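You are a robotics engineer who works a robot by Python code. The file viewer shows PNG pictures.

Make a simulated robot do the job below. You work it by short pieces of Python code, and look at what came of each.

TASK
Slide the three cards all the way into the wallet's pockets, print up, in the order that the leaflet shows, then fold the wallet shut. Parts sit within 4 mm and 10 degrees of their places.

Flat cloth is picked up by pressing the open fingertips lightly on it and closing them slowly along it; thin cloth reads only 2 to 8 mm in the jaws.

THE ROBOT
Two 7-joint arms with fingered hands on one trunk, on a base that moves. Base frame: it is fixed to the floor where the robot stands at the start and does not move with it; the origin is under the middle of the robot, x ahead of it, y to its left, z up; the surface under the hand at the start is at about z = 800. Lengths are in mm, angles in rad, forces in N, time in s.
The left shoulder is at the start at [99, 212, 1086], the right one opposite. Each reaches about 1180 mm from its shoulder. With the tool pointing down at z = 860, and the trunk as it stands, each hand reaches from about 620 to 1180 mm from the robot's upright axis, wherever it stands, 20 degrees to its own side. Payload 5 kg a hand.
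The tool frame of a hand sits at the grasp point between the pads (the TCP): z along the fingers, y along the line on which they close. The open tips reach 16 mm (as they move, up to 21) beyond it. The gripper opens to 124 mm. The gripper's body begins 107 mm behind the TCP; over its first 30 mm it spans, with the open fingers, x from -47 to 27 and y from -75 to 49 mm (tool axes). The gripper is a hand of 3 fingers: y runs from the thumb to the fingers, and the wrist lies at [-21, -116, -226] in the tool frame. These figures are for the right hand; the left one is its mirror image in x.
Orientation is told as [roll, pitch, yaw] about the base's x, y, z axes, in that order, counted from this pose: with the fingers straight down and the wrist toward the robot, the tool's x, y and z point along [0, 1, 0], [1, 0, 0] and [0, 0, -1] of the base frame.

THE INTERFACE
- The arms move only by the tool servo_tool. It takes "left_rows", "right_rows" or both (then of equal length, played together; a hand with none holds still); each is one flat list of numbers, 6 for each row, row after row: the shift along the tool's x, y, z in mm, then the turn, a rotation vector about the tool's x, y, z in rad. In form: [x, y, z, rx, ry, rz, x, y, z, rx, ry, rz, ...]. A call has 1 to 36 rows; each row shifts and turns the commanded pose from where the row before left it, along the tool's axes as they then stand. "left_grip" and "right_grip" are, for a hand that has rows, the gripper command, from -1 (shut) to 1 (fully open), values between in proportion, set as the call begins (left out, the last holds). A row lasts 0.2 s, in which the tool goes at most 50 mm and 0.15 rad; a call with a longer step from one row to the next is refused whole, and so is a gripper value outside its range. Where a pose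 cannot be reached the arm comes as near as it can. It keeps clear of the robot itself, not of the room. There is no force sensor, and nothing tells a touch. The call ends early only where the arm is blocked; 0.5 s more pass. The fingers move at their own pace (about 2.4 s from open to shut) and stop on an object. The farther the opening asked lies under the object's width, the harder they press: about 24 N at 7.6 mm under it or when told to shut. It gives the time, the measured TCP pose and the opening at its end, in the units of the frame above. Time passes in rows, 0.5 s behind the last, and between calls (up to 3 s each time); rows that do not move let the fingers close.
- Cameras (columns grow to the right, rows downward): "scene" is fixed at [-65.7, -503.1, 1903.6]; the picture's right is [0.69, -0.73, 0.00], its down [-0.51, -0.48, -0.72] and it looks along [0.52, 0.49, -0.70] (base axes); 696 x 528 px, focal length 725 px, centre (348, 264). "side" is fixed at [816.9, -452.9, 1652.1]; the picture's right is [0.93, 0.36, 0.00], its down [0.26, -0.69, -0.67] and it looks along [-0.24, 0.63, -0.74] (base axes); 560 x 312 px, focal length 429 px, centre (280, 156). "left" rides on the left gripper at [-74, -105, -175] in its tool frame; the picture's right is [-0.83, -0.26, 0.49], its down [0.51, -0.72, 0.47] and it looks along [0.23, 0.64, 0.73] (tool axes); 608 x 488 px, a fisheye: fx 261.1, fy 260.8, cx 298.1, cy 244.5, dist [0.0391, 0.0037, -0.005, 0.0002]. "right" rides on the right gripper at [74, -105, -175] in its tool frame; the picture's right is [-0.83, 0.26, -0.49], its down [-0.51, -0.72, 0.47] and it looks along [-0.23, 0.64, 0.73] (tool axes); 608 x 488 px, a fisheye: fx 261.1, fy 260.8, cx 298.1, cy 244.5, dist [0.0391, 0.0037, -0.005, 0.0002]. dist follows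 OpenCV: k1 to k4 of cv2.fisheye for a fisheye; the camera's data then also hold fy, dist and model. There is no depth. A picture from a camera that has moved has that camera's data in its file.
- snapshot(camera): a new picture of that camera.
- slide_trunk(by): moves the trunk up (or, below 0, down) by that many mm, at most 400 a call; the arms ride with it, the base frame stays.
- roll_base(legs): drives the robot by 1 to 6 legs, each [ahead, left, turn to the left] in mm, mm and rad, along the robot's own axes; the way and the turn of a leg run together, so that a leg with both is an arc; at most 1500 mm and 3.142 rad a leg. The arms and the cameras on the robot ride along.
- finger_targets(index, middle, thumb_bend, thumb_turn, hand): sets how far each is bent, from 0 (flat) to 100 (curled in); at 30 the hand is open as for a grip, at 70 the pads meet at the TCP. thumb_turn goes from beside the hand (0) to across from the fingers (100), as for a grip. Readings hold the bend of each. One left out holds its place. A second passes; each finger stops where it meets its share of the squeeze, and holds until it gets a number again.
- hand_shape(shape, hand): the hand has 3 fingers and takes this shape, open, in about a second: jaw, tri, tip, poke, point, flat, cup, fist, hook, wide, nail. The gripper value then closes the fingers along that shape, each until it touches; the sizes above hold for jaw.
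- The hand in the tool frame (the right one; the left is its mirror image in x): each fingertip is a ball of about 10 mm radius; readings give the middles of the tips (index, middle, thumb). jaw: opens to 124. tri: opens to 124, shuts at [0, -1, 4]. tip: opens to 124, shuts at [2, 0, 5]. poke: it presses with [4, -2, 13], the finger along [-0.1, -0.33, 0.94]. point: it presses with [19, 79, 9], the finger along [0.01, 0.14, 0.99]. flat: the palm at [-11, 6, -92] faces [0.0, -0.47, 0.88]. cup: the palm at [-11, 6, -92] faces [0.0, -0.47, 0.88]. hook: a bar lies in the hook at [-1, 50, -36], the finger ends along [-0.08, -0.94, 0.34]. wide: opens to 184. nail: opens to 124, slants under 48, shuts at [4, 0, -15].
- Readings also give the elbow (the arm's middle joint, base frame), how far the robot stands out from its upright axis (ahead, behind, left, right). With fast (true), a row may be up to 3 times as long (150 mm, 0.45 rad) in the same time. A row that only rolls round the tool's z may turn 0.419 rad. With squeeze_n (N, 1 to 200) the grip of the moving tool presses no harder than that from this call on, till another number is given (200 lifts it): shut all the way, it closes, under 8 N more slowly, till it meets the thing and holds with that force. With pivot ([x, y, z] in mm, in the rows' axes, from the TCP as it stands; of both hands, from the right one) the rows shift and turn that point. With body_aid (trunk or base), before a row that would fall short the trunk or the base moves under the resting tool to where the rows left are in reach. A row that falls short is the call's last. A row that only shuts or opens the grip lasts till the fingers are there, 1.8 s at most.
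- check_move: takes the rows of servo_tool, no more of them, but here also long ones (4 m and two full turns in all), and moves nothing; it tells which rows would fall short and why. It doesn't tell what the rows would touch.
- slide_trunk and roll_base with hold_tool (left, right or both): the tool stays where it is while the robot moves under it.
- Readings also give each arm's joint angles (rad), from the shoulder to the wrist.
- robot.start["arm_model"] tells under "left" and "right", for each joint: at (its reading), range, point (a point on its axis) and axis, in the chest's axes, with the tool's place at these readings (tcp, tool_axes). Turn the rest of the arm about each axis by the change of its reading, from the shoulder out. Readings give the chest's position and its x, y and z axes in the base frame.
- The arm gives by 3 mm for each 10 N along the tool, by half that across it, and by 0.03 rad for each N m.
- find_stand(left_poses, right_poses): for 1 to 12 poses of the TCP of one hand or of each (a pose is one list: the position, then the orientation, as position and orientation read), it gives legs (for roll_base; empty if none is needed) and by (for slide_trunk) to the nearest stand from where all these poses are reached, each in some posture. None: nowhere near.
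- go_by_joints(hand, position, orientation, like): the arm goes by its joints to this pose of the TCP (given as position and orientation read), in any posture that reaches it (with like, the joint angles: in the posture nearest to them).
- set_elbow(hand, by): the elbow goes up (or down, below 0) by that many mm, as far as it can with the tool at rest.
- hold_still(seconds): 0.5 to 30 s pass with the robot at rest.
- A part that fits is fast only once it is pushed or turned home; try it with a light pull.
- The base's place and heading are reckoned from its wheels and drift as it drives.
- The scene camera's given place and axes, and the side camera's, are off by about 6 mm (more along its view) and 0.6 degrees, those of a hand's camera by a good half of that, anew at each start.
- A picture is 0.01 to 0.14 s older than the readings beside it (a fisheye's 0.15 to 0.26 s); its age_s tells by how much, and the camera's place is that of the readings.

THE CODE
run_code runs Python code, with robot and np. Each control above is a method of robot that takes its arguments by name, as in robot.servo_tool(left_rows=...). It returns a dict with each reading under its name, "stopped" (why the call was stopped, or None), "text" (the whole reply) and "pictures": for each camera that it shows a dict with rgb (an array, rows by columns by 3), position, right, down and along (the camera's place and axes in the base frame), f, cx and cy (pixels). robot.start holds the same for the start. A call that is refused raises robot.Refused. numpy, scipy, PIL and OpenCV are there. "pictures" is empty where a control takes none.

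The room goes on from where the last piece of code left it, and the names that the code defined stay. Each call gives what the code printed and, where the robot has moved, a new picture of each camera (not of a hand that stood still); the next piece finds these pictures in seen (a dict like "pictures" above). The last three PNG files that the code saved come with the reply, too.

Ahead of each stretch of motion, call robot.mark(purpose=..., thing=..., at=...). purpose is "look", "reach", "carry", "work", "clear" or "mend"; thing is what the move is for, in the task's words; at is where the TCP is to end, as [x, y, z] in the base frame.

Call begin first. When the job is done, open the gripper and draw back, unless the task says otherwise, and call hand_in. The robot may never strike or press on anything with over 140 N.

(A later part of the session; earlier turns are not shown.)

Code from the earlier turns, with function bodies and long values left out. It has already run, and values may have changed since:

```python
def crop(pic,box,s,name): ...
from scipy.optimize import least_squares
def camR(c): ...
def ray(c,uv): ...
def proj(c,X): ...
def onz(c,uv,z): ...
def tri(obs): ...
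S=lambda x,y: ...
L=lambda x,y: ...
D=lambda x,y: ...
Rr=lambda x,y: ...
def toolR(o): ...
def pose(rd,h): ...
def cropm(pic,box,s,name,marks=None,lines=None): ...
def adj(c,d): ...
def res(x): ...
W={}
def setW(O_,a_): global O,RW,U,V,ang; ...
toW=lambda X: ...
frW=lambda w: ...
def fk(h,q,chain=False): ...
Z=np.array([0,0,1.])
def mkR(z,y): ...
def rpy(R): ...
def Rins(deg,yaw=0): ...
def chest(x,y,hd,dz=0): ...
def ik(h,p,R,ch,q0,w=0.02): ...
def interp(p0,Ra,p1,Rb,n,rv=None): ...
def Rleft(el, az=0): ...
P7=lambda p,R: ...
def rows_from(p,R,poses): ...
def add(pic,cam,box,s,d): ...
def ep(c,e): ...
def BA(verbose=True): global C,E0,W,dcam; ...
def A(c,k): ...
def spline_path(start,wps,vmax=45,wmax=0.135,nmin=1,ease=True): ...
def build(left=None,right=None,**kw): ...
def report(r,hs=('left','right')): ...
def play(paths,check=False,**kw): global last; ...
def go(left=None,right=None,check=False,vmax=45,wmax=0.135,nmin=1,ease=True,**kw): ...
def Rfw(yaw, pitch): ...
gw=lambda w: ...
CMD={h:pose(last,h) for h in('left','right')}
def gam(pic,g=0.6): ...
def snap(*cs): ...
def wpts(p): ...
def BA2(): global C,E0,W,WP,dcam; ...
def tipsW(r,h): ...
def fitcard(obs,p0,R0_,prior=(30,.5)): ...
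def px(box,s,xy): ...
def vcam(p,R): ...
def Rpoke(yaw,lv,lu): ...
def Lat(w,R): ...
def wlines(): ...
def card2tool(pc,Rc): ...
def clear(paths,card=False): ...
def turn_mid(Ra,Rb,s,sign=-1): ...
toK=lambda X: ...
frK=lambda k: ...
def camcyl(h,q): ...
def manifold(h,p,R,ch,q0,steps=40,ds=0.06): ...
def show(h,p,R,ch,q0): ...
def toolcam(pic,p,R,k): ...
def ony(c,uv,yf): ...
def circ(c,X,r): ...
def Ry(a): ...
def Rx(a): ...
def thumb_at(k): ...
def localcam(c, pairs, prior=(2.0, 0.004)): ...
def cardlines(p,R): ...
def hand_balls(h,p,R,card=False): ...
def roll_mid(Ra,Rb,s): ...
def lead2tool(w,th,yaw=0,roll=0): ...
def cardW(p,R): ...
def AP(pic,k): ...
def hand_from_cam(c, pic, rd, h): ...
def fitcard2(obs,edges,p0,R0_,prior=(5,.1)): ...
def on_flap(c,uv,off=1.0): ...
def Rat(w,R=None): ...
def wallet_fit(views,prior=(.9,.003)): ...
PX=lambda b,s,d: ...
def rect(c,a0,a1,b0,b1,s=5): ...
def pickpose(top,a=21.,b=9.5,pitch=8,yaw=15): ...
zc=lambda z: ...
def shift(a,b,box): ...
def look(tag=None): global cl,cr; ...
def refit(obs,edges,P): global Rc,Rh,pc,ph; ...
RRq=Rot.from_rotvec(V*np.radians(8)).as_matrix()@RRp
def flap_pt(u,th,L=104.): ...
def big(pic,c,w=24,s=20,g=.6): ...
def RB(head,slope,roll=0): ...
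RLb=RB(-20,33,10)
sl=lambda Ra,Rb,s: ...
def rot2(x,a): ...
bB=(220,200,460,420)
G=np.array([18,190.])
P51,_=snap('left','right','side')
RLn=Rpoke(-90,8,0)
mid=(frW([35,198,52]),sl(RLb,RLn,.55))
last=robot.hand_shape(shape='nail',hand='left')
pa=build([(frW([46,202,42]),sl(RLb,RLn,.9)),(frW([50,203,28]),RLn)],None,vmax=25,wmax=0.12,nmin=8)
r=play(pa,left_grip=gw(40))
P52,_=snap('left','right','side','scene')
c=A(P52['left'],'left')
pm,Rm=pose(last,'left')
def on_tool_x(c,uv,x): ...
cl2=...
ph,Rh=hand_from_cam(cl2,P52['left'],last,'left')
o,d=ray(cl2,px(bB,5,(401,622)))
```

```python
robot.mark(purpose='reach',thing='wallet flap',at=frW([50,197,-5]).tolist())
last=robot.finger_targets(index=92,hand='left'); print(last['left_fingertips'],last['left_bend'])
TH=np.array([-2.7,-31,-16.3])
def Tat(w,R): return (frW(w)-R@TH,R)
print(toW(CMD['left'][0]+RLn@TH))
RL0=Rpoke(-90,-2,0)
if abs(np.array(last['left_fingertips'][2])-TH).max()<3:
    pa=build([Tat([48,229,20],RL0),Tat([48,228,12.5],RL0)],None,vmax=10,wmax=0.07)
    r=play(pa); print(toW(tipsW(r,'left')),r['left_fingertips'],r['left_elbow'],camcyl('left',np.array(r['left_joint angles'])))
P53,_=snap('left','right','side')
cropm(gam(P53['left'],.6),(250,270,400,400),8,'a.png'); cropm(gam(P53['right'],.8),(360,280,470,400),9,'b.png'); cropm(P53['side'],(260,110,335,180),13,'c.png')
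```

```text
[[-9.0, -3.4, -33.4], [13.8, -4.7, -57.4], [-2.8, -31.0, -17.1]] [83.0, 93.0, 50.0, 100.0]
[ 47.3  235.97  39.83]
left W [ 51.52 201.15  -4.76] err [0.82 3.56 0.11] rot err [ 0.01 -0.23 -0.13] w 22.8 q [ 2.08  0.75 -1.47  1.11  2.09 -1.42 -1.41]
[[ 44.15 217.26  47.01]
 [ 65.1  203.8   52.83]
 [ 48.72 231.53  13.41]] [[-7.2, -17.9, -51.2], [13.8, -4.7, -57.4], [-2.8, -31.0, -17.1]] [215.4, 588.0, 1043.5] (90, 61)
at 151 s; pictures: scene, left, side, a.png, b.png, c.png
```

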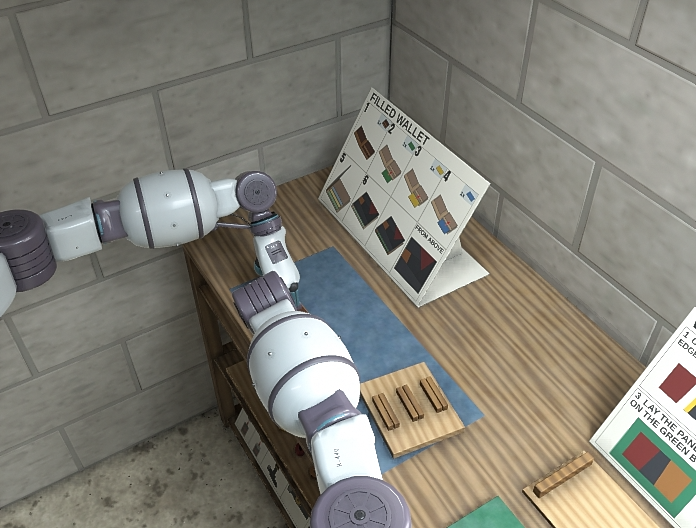

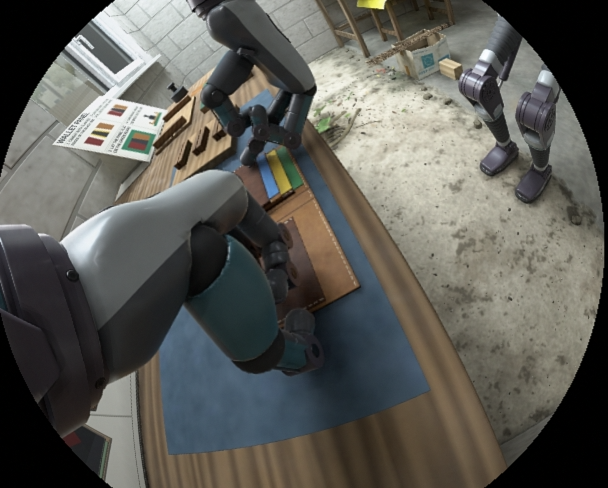

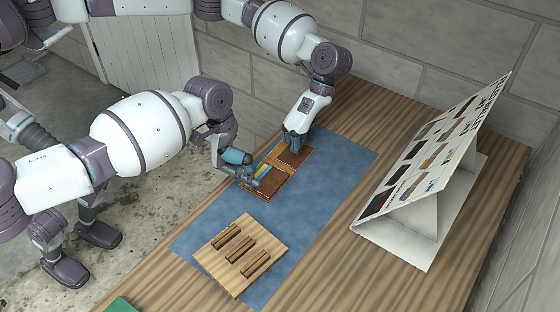

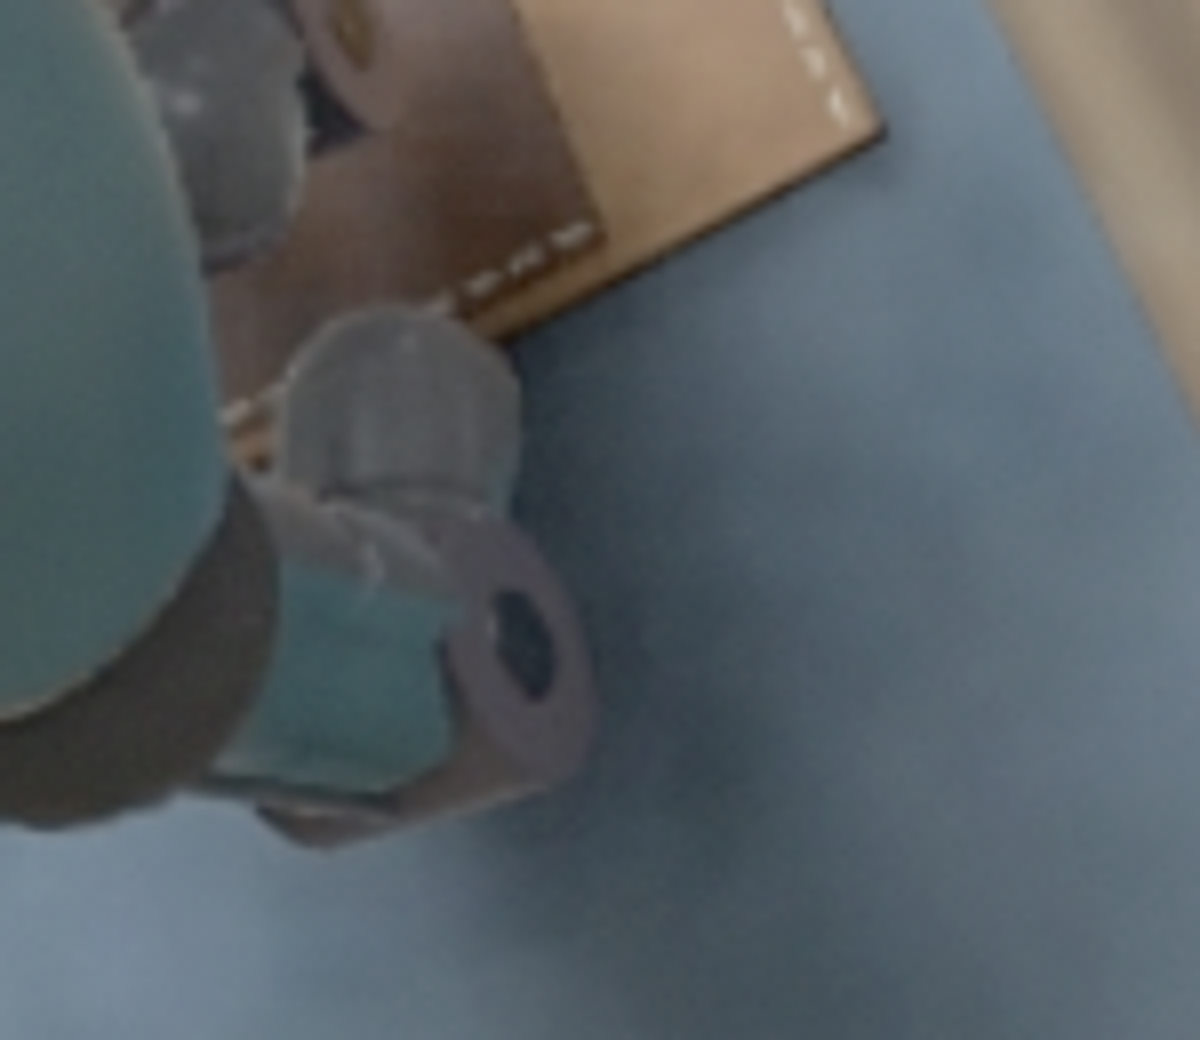

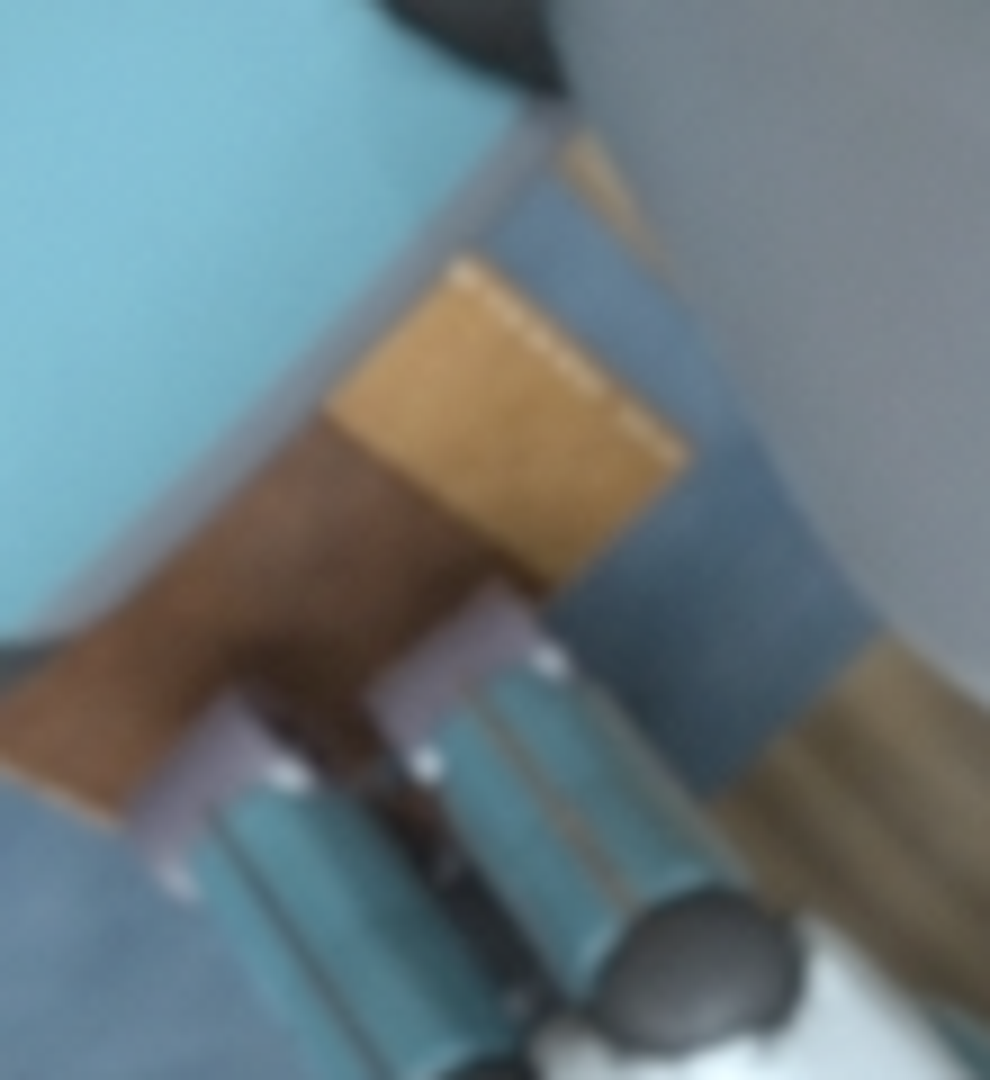

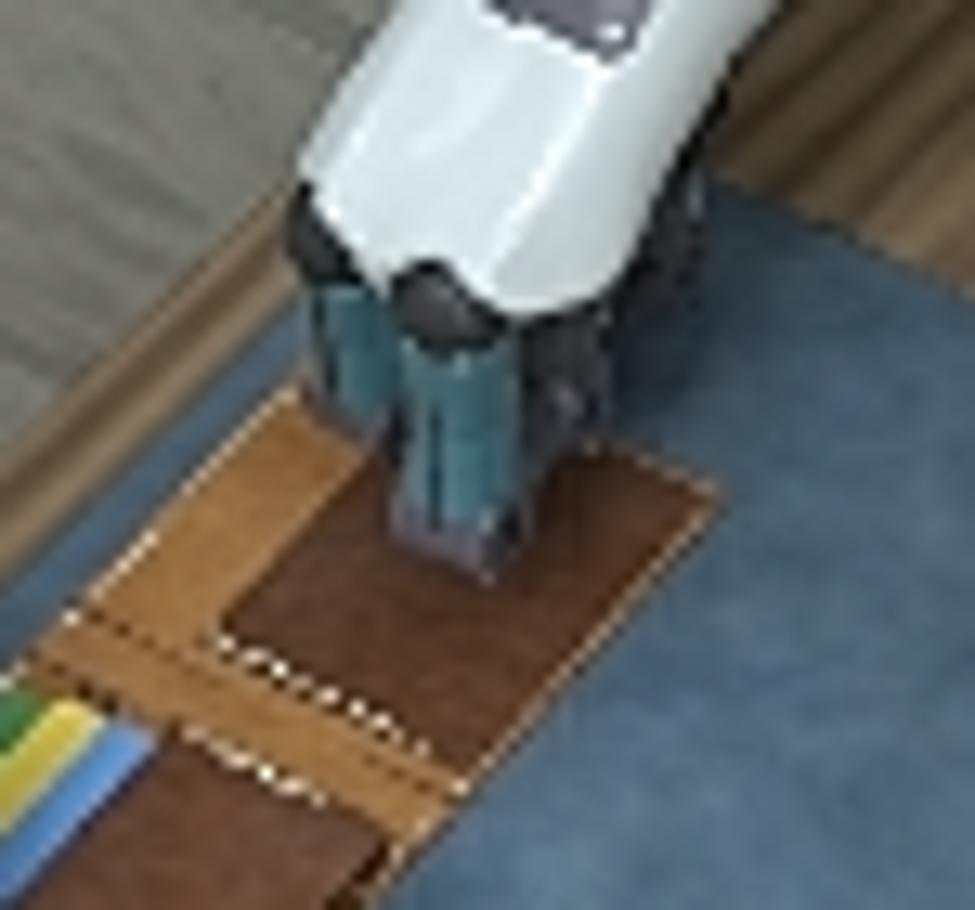

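```python
def edge_shift(a,b): return shift(a['left'],b['left'],(318,262,372,312)),shift(a['left'],b['left'],(395,370,440,410))
c=A(P53['left'],'left'); print('px per mm down',(proj(c,W['flap near']+Z)[0]-proj(c,W['flap near'])[0]).round(2),(proj(c,W['mat near L']+Z)[0]-proj(c,W['mat near L'])[0]).round(2))
pa={'left':[Tat([48,228,z],RL0) for z in(11,9.5,8.3,7.8)],'right':[Rat([50,16,z],RRq) for z in(18.6,18.3,18.0,18.0)]}
r=play(pa); print(toW(tipsW(r,'left'))[2],r['left_fingertips'][2])
P54,_=snap('left','right'); print(edge_shift(P53,P54))
cropm(gam(P54['left'],.6),(250,270,400,400),8,'a.png')
```

```text
px per mm down [-0.39 -0.45] [-0.03  0.1 ]
left W [ 52.22 200.39  -8.86] err [1.52 2.8  0.71] rot err [ 0.   -0.29 -0.19] w 22.8 q [ 2.08  0.74 -1.47  1.1   2.08 -1.42 -1.41]
right W [45.26 20.68 24.74] err [-2.18  0.24  1.92] rot err [ 0.25 -0.18  0.01] w 0.1 q [ 2.22  0.28 -1.66  1.58 -1.8   1.32  1.36]
[ 49.43 230.78   9.3 ] [-2.8, -31.0, -17.1]
(array([-0.58, -1.08], dtype=float32), array([1.11, 1.15], dtype=float32))
at 152 s; pictures: scene, left, side, a.png
```

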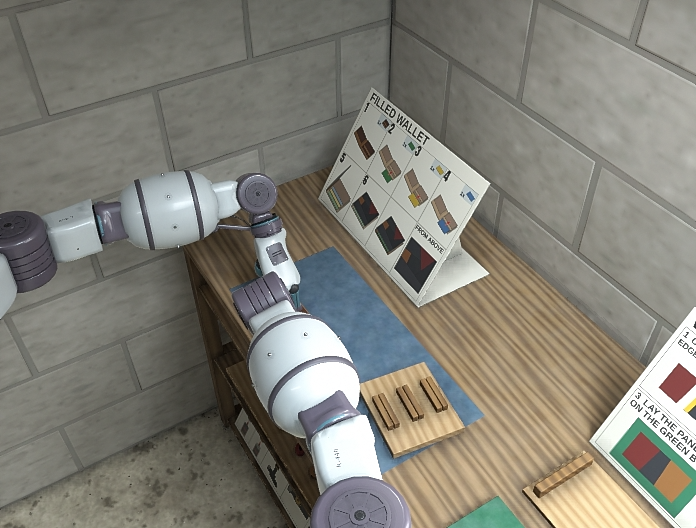

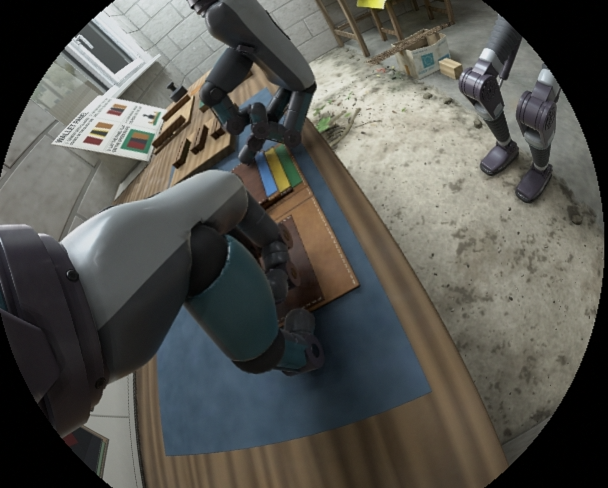

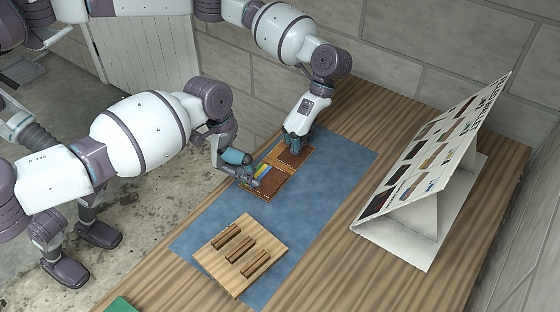

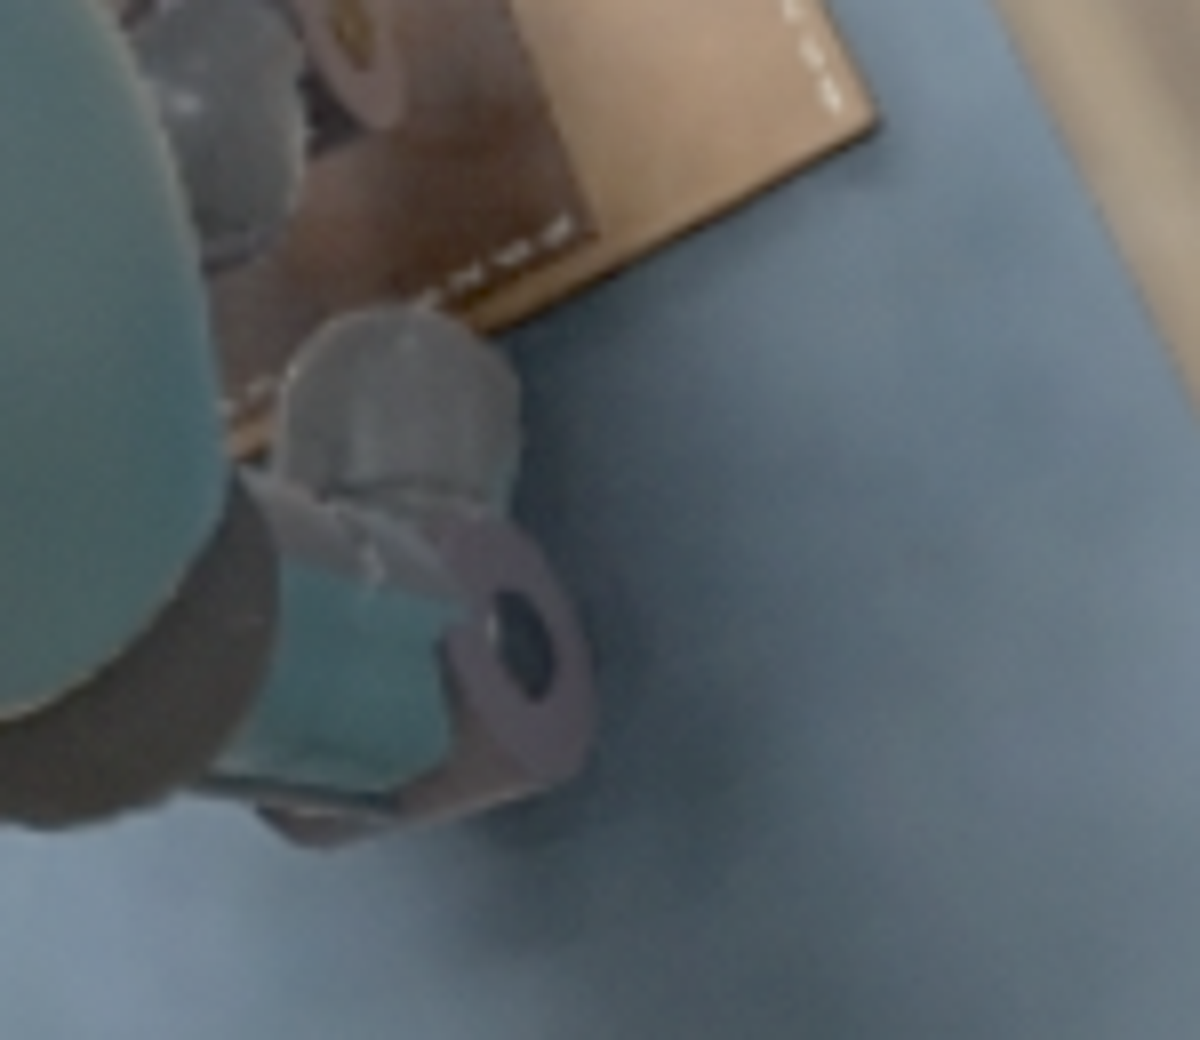

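```python
def cam_motion(Pa,Pb,boxes):
    c=A(Pa['left'],'left'); X=[];uv=[]
    for bx,z in boxes:
        m=np.array([(bx[0]+bx[2])/2,(bx[1]+bx[3])/2]); x=onz(c,m,z)
        try: s=shift(Pa['left'],Pb['left'],bx)
        except Exception: continue
        X.append(x); uv.append(m+s)
    f=lambda x:np.r_[np.concatenate([proj(adj(c,x),a)[0]-b for a,b in zip(X,uv)])/.15,x[3:]/.01,x[:3]/10]
    s=least_squares(f,np.zeros(6),loss='soft_l1'); c2=adj(c,s.x)
    p,R=pose(last,'left'); T=camR(c2)@camR(c).T; t=p+R@TH
    print('cam moved',(c2['position']-c['position'])@RW,'thumb moved',(c2['position']+T@(t-c['position'])-t)@RW,'rms',np.sqrt((s.fun**2).mean()).round(2))
BX=[((410,375,445,410),zc(-2)),((155,435,190,470),zc(-2)),((265,160,310,205),zc(4)),((165,140,215,180),zc(20)),((470,40,545,130),400),((480,140,555,200),60),((375,5,450,70),100),((55,100,160,165),zc(120)),((300,420,380,470),zc(-3)),((315,100,375,140),0)]
cam_motion(P53,P54,BX)
r=play({'left':[Tat([48,228,z],RL0) for z in(6.6,5.8)]}); print(toW(tipsW(r,'left'))[2],r['left_fingertips'][2])
P55,_=snap('left','right'); cam_motion(P54,P55,BX)
```

```text
cam moved [ 0.59 -0.95 -4.05] thumb moved [ 0.52 -0.97 -4.07] rms 1.22
left W [ 51.8  200.39 -11.26] err [1.1  2.8  0.31] rot err [ 0.06 -0.29 -0.07] w 22.4 q [ 2.07  0.74 -1.47  1.1   2.08 -1.42 -1.42]
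[ 49.35 230.28   6.32] [-2.4, -30.5, -16.5]
cam moved [-0.24  0.62 -1.79] thumb moved [-0.16  0.68 -1.78] rms 0.72
at 152 s; pictures: scene, side
```

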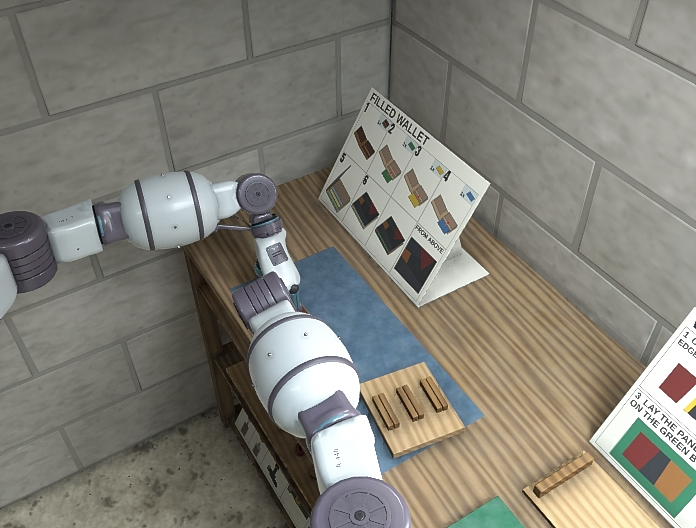

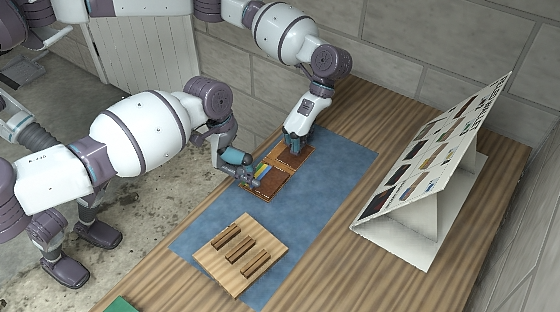

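```python
for a,b in((P53,P54),(P54,P55)): print('thumb',shift(a['left'],b['left'],(290,328,322,362)),'base',shift(a['left'],b['left'],(180,230,260,330)))
cropm(gam(P55['left'],.5),(270,285,345,385),12,'a.png'); cropm(gam(P54['left'],.5),(270,285,345,385),12,'b.png')
c=A(P55['left'],'left'); bT=(270,285,345,385)
```

```text
thumb [0.11 0.09] base [-0.01  0.01]
thumb [-0.13 -0.41] base [ 0.   -0.06]
at 152 s; pictures: a.png, b.png
```

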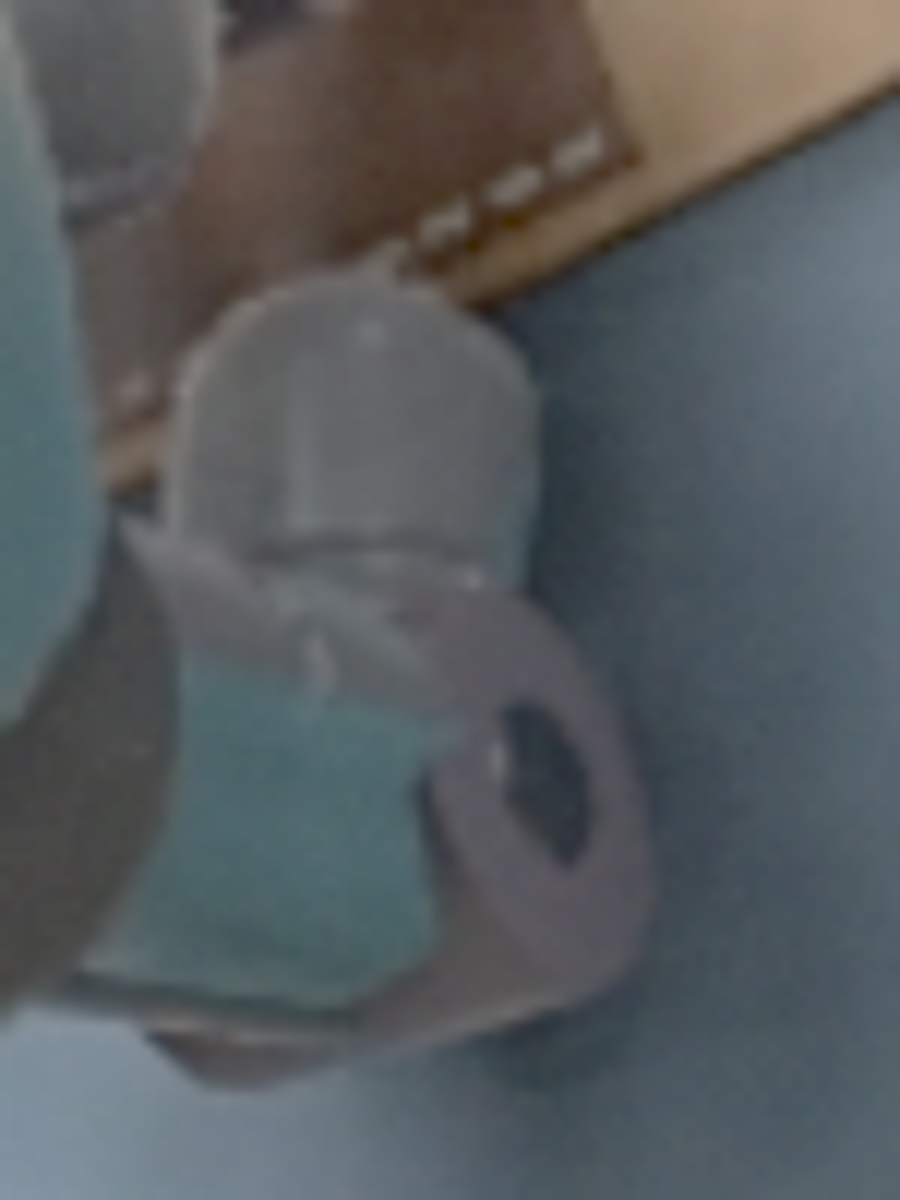

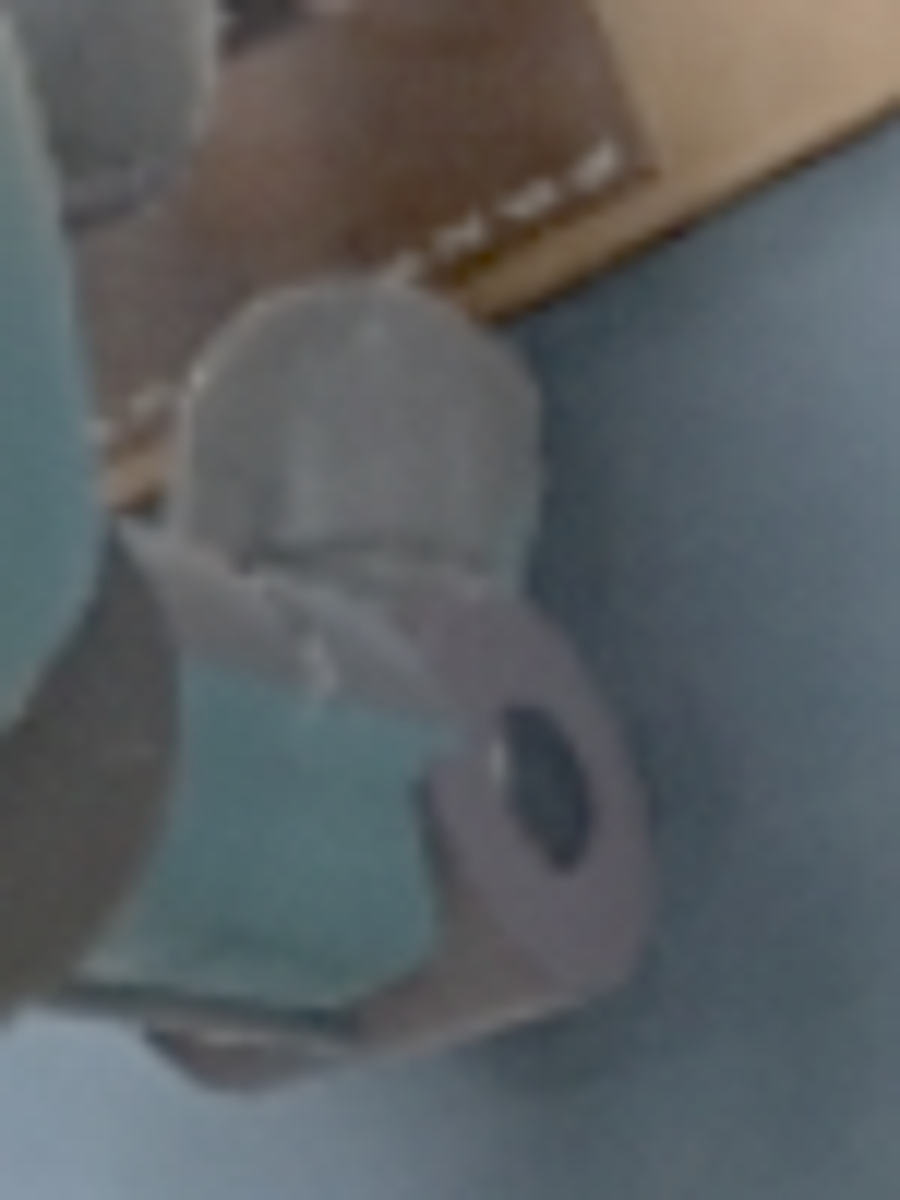

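```python
pa={'left':[Tat([48,v,z],RL0) for v,z in((227.5,5.0),(225.5,4.8),(223.5,4.8),(221.5,4.8),(219.8,4.8),(218.5,4.8))]}
robot.mark(purpose='work',thing='wallet flap',at=pa['left'][-1][0].tolist())
r=play(pa); print(toW(tipsW(r,'left'))[2],r['left_fingertips'][2])
P56,_=snap('left','right','side'); cam_motion(P55,P56,BX[:2]+BX[3:])
print('right cam: flap corner',shift(P55['right'],P56['right'],(410,310,445,345)),'base',shift(P55['right'],P56['right'],(245,270,285,320)), 'thumb',shift(P55['left'],P56['left'],(290,335,322,362)))
cropm(gam(P56['left'],.5),(260,270,380,385),10,'a.png'); cropm(gam(P56['right'],.8),(360,280,470,400),9,'b.png')
```

```text
left W [ 52.21 194.01  -9.96] err [1.51 5.92 2.61] rot err [ 0.12 -0.34  0.04] w 23.2 q [ 2.08  0.74 -1.49  1.11  2.09 -1.4  -1.41]
[ 49.38 225.39   7.4 ] [-2.7, -32.0, -16.2]
cam moved [-0.48 -6.39  0.13] thumb moved [ 0.03 -5.83  0.08] rms 1.11
right cam: flap corner [-0.45 -0.05] base [-3.09 -1.93] thumb [0.4  1.57]
at 154 s; pictures: scene, left, side, a.png, b.png
```

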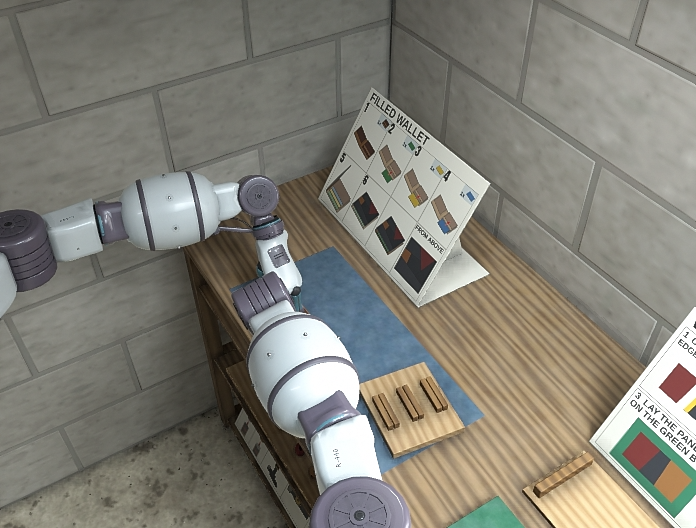

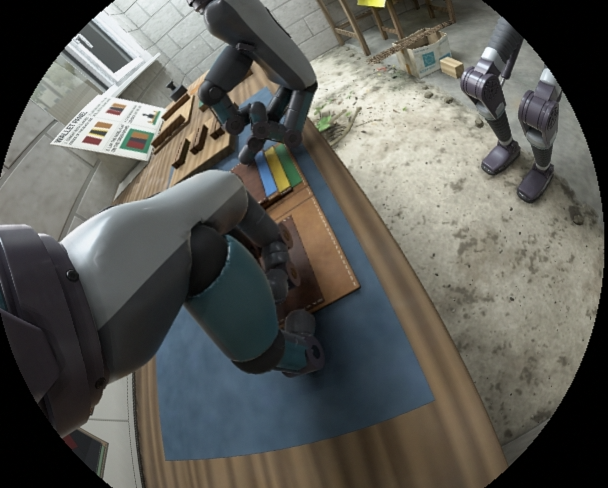

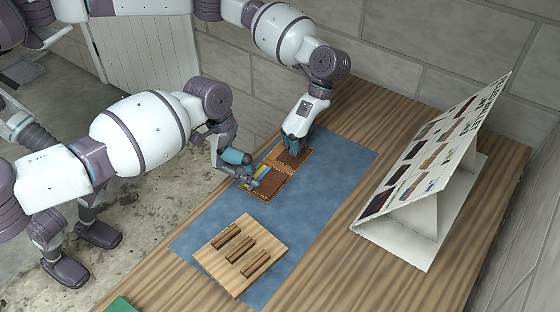

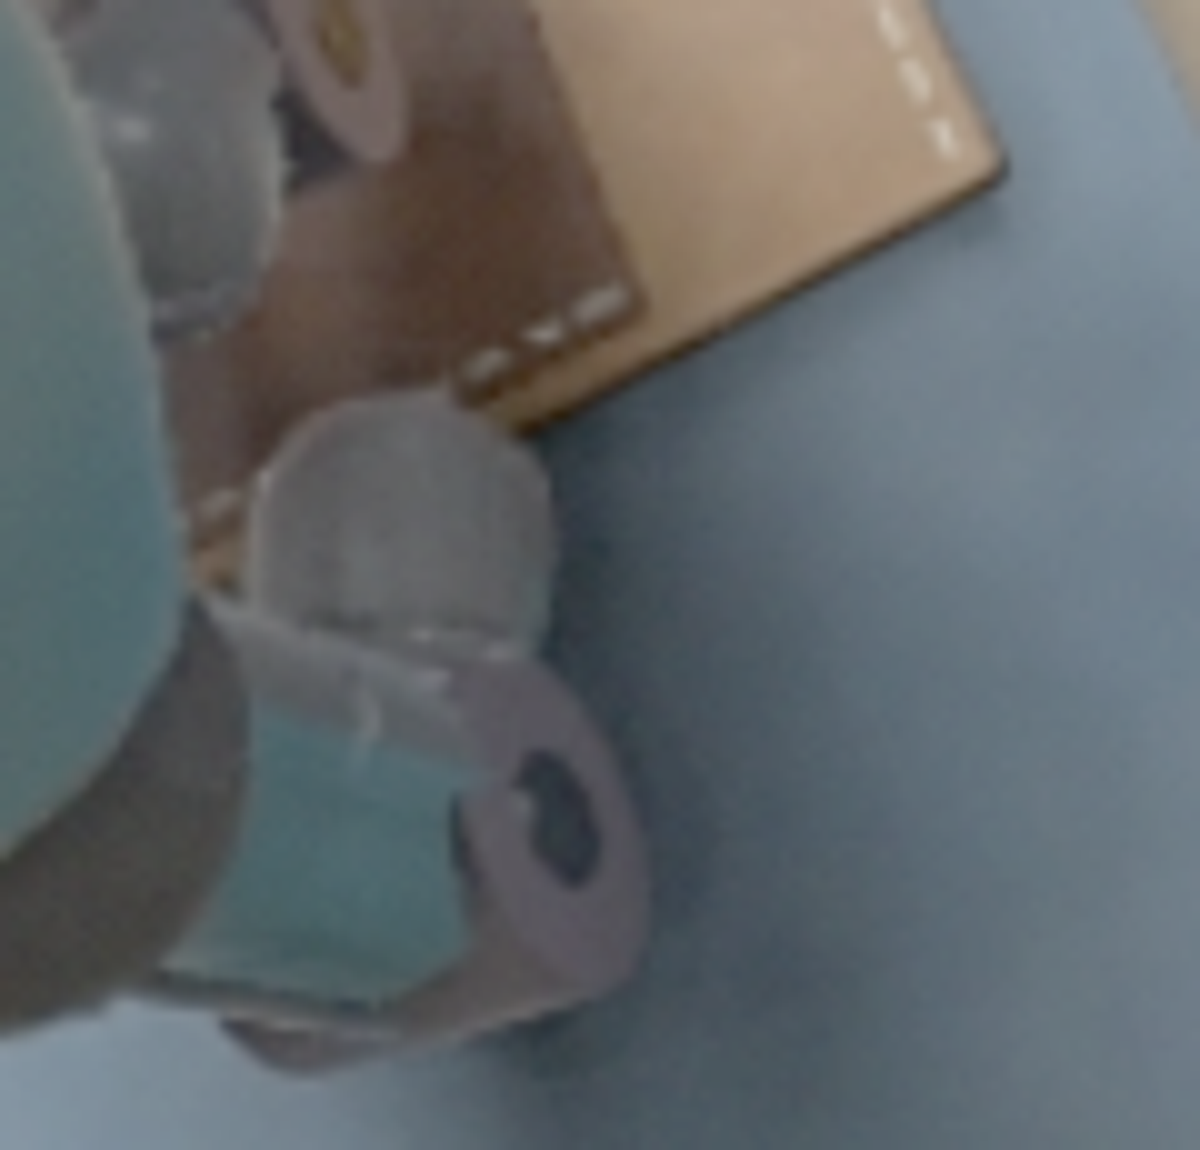

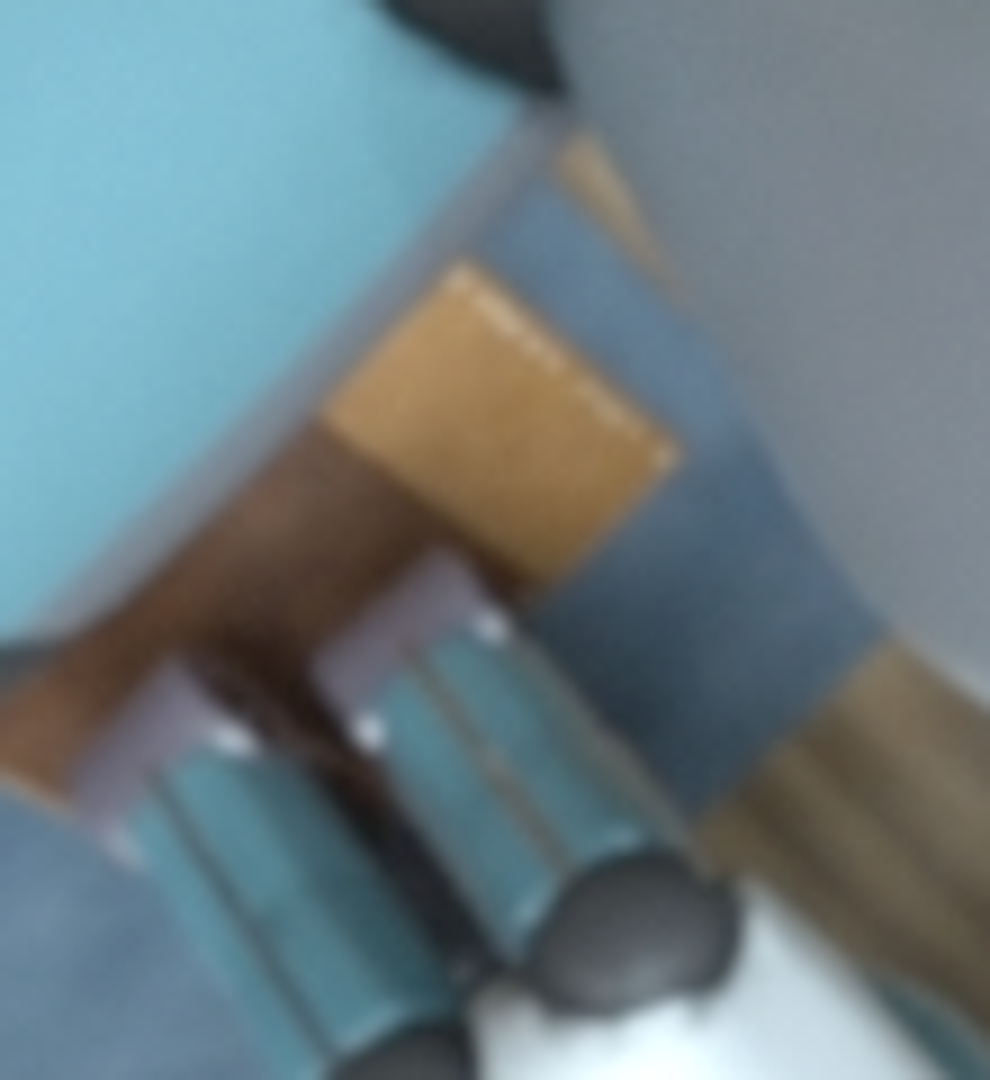

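```python
pa={'left':[Tat([48,v,z],RL0) for v,z in((218.8,6.8),(218.8,9.5),(218.5,13),(218,16.5),(217.3,20),(216.6,23))]}
robot.mark(purpose='work',thing='wallet flap',at=pa['left'][-1][0].tolist())
r=play(pa); print(toW(tipsW(r,'left'))[2],r['left_fingertips'][2])
P57,_=snap('left','right','side')
print('base',shift(P56['right'],P57['right'],(245,270,285,320)))
cropm(gam(P57['left'],.6),(230,200,430,400),6,'a.png'); cropm(gam(P57['right'],.8),(360,280,470,400),9,'b.png'); cropm(P57['side'],(235,110,335,205),10,'c.png')
```

```text
left W [ 51.37 189.38   6.84] err [0.67 3.2  1.21] rot err [-0.05 -0.34 -0.13] w 23.6 q [ 2.1   0.74 -1.48  1.12  2.09 -1.42 -1.39]
[ 48.24 221.53  23.83] [-3.1, -32.7, -15.9]
base [-1.93 -1.31]
at 155 s; pictures: scene, left, side, a.png, b.png, c.png
```

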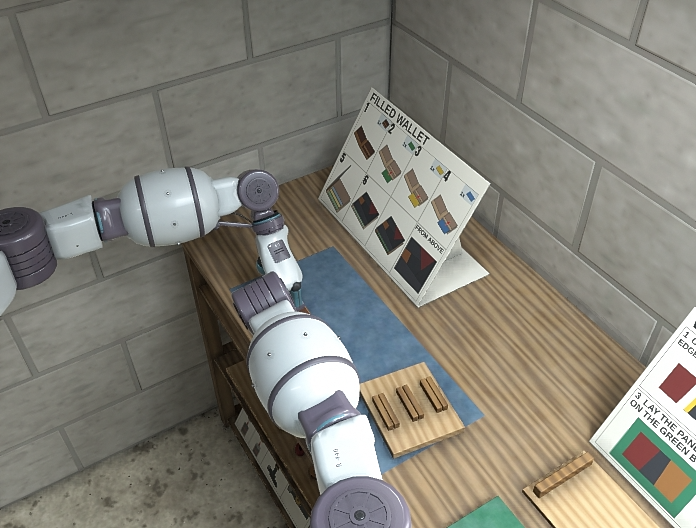

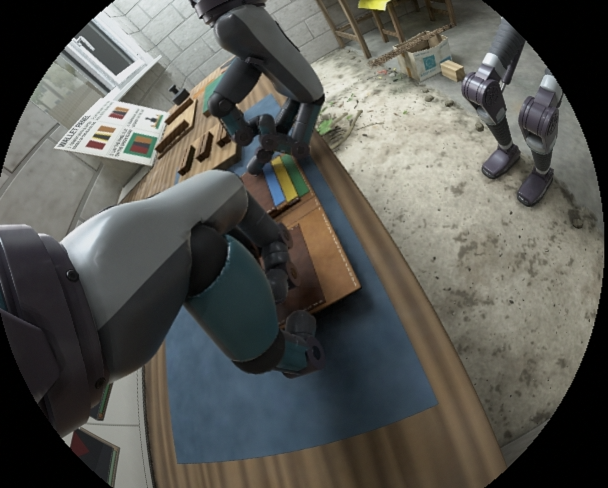

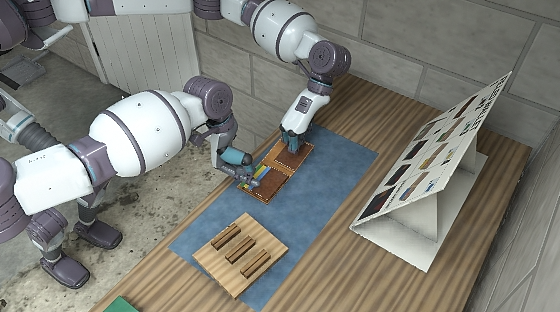

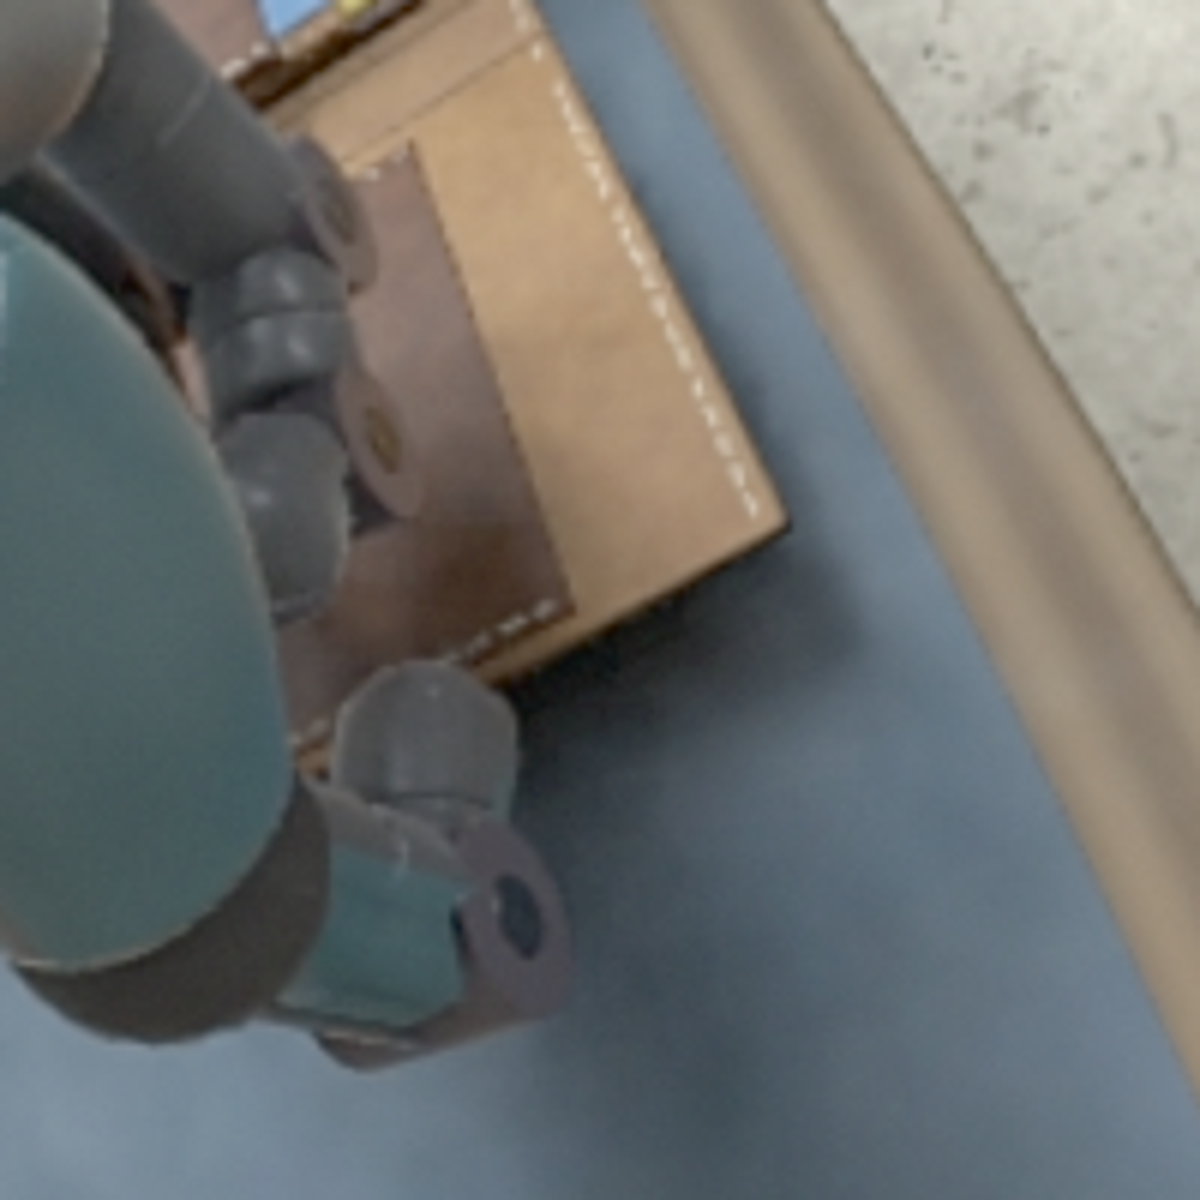

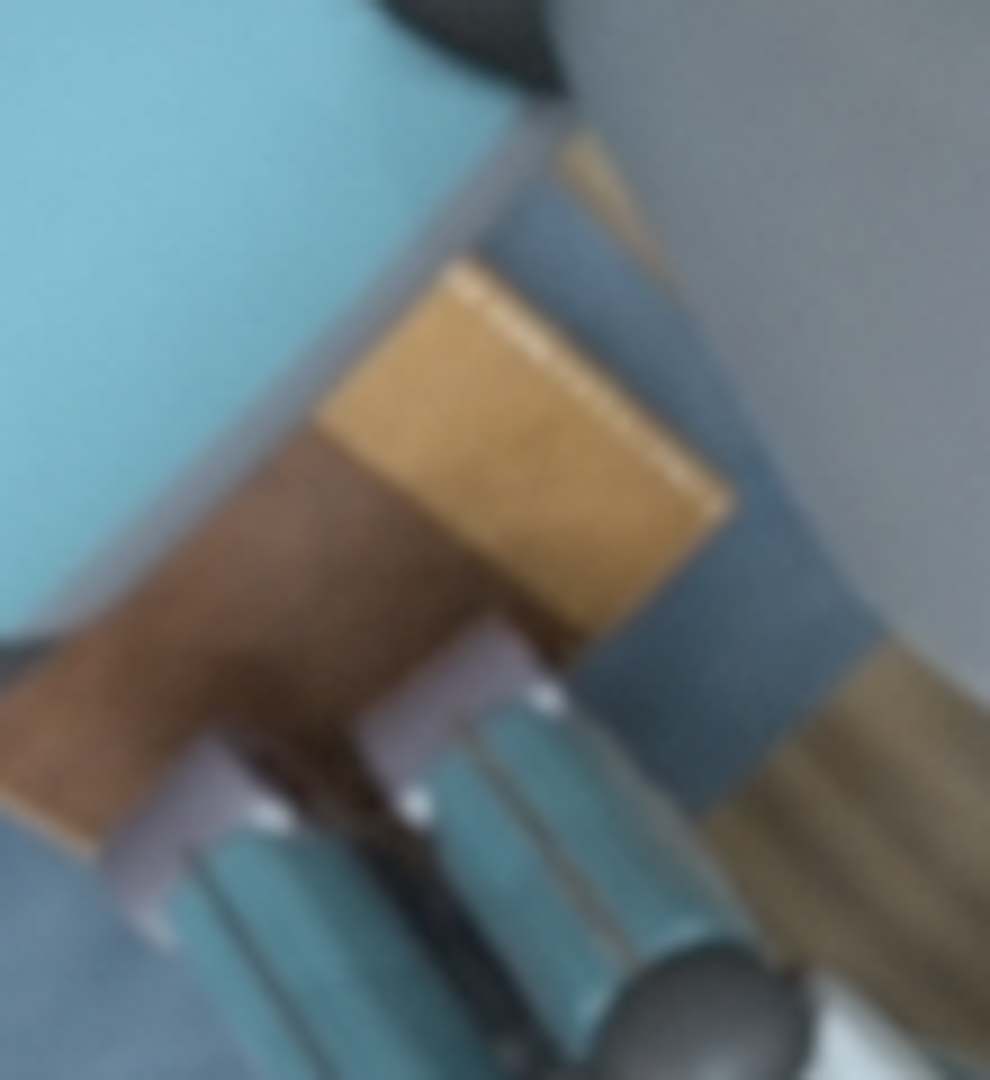

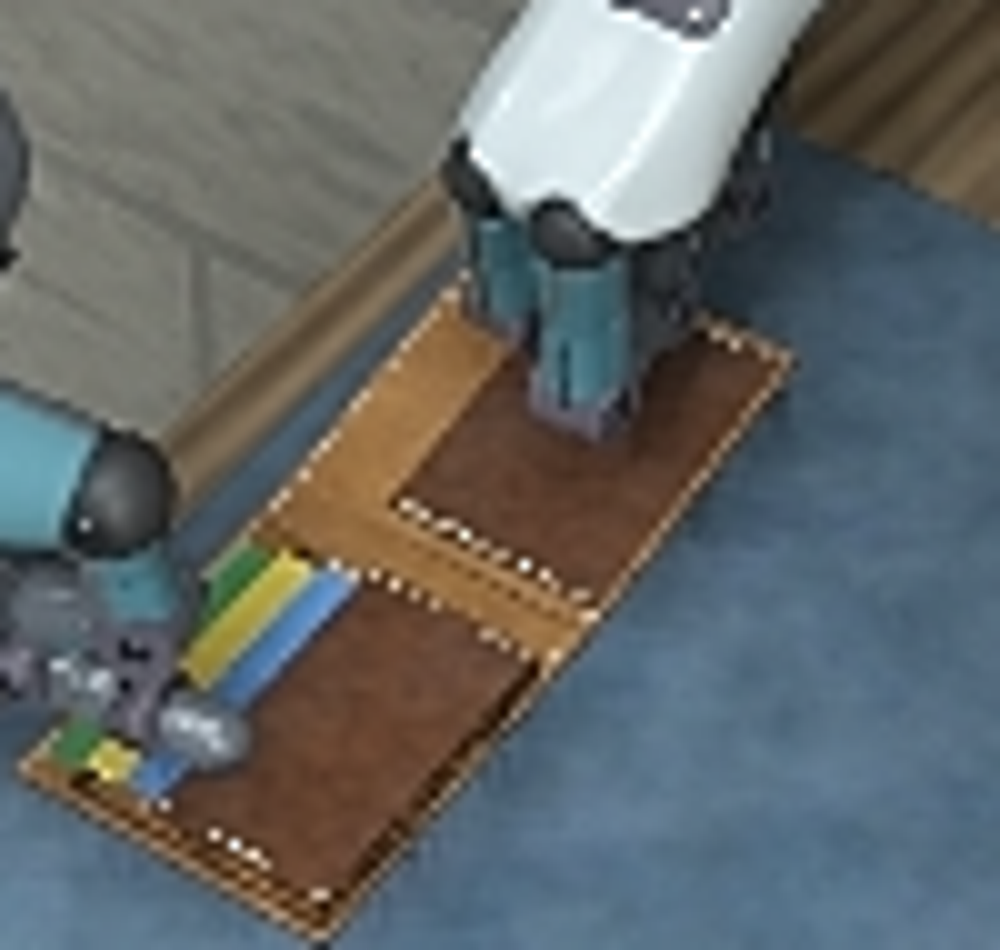

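```python
cropm(gam(P57['right'],.8),(235,210,345,325),9,'a.png'); cropm(gam(P57['left'],.7),(240,135,350,235),10,'b.png')
cr=A(P57['right'],'right'); cl=A(P57['left'],'left')
for k in['base near R','base far R','top pocket far R','top pocket near R']: print(k,(proj(cr,W[k])[0]-(235,210))*9)
```

```text
base near R [747.2 169.3]
base far R [148.86 859.18]
top pocket far R [191.81 923.03]
top pocket near R [517.31 555.67]
at 155 s; pictures: a.png, b.png
```

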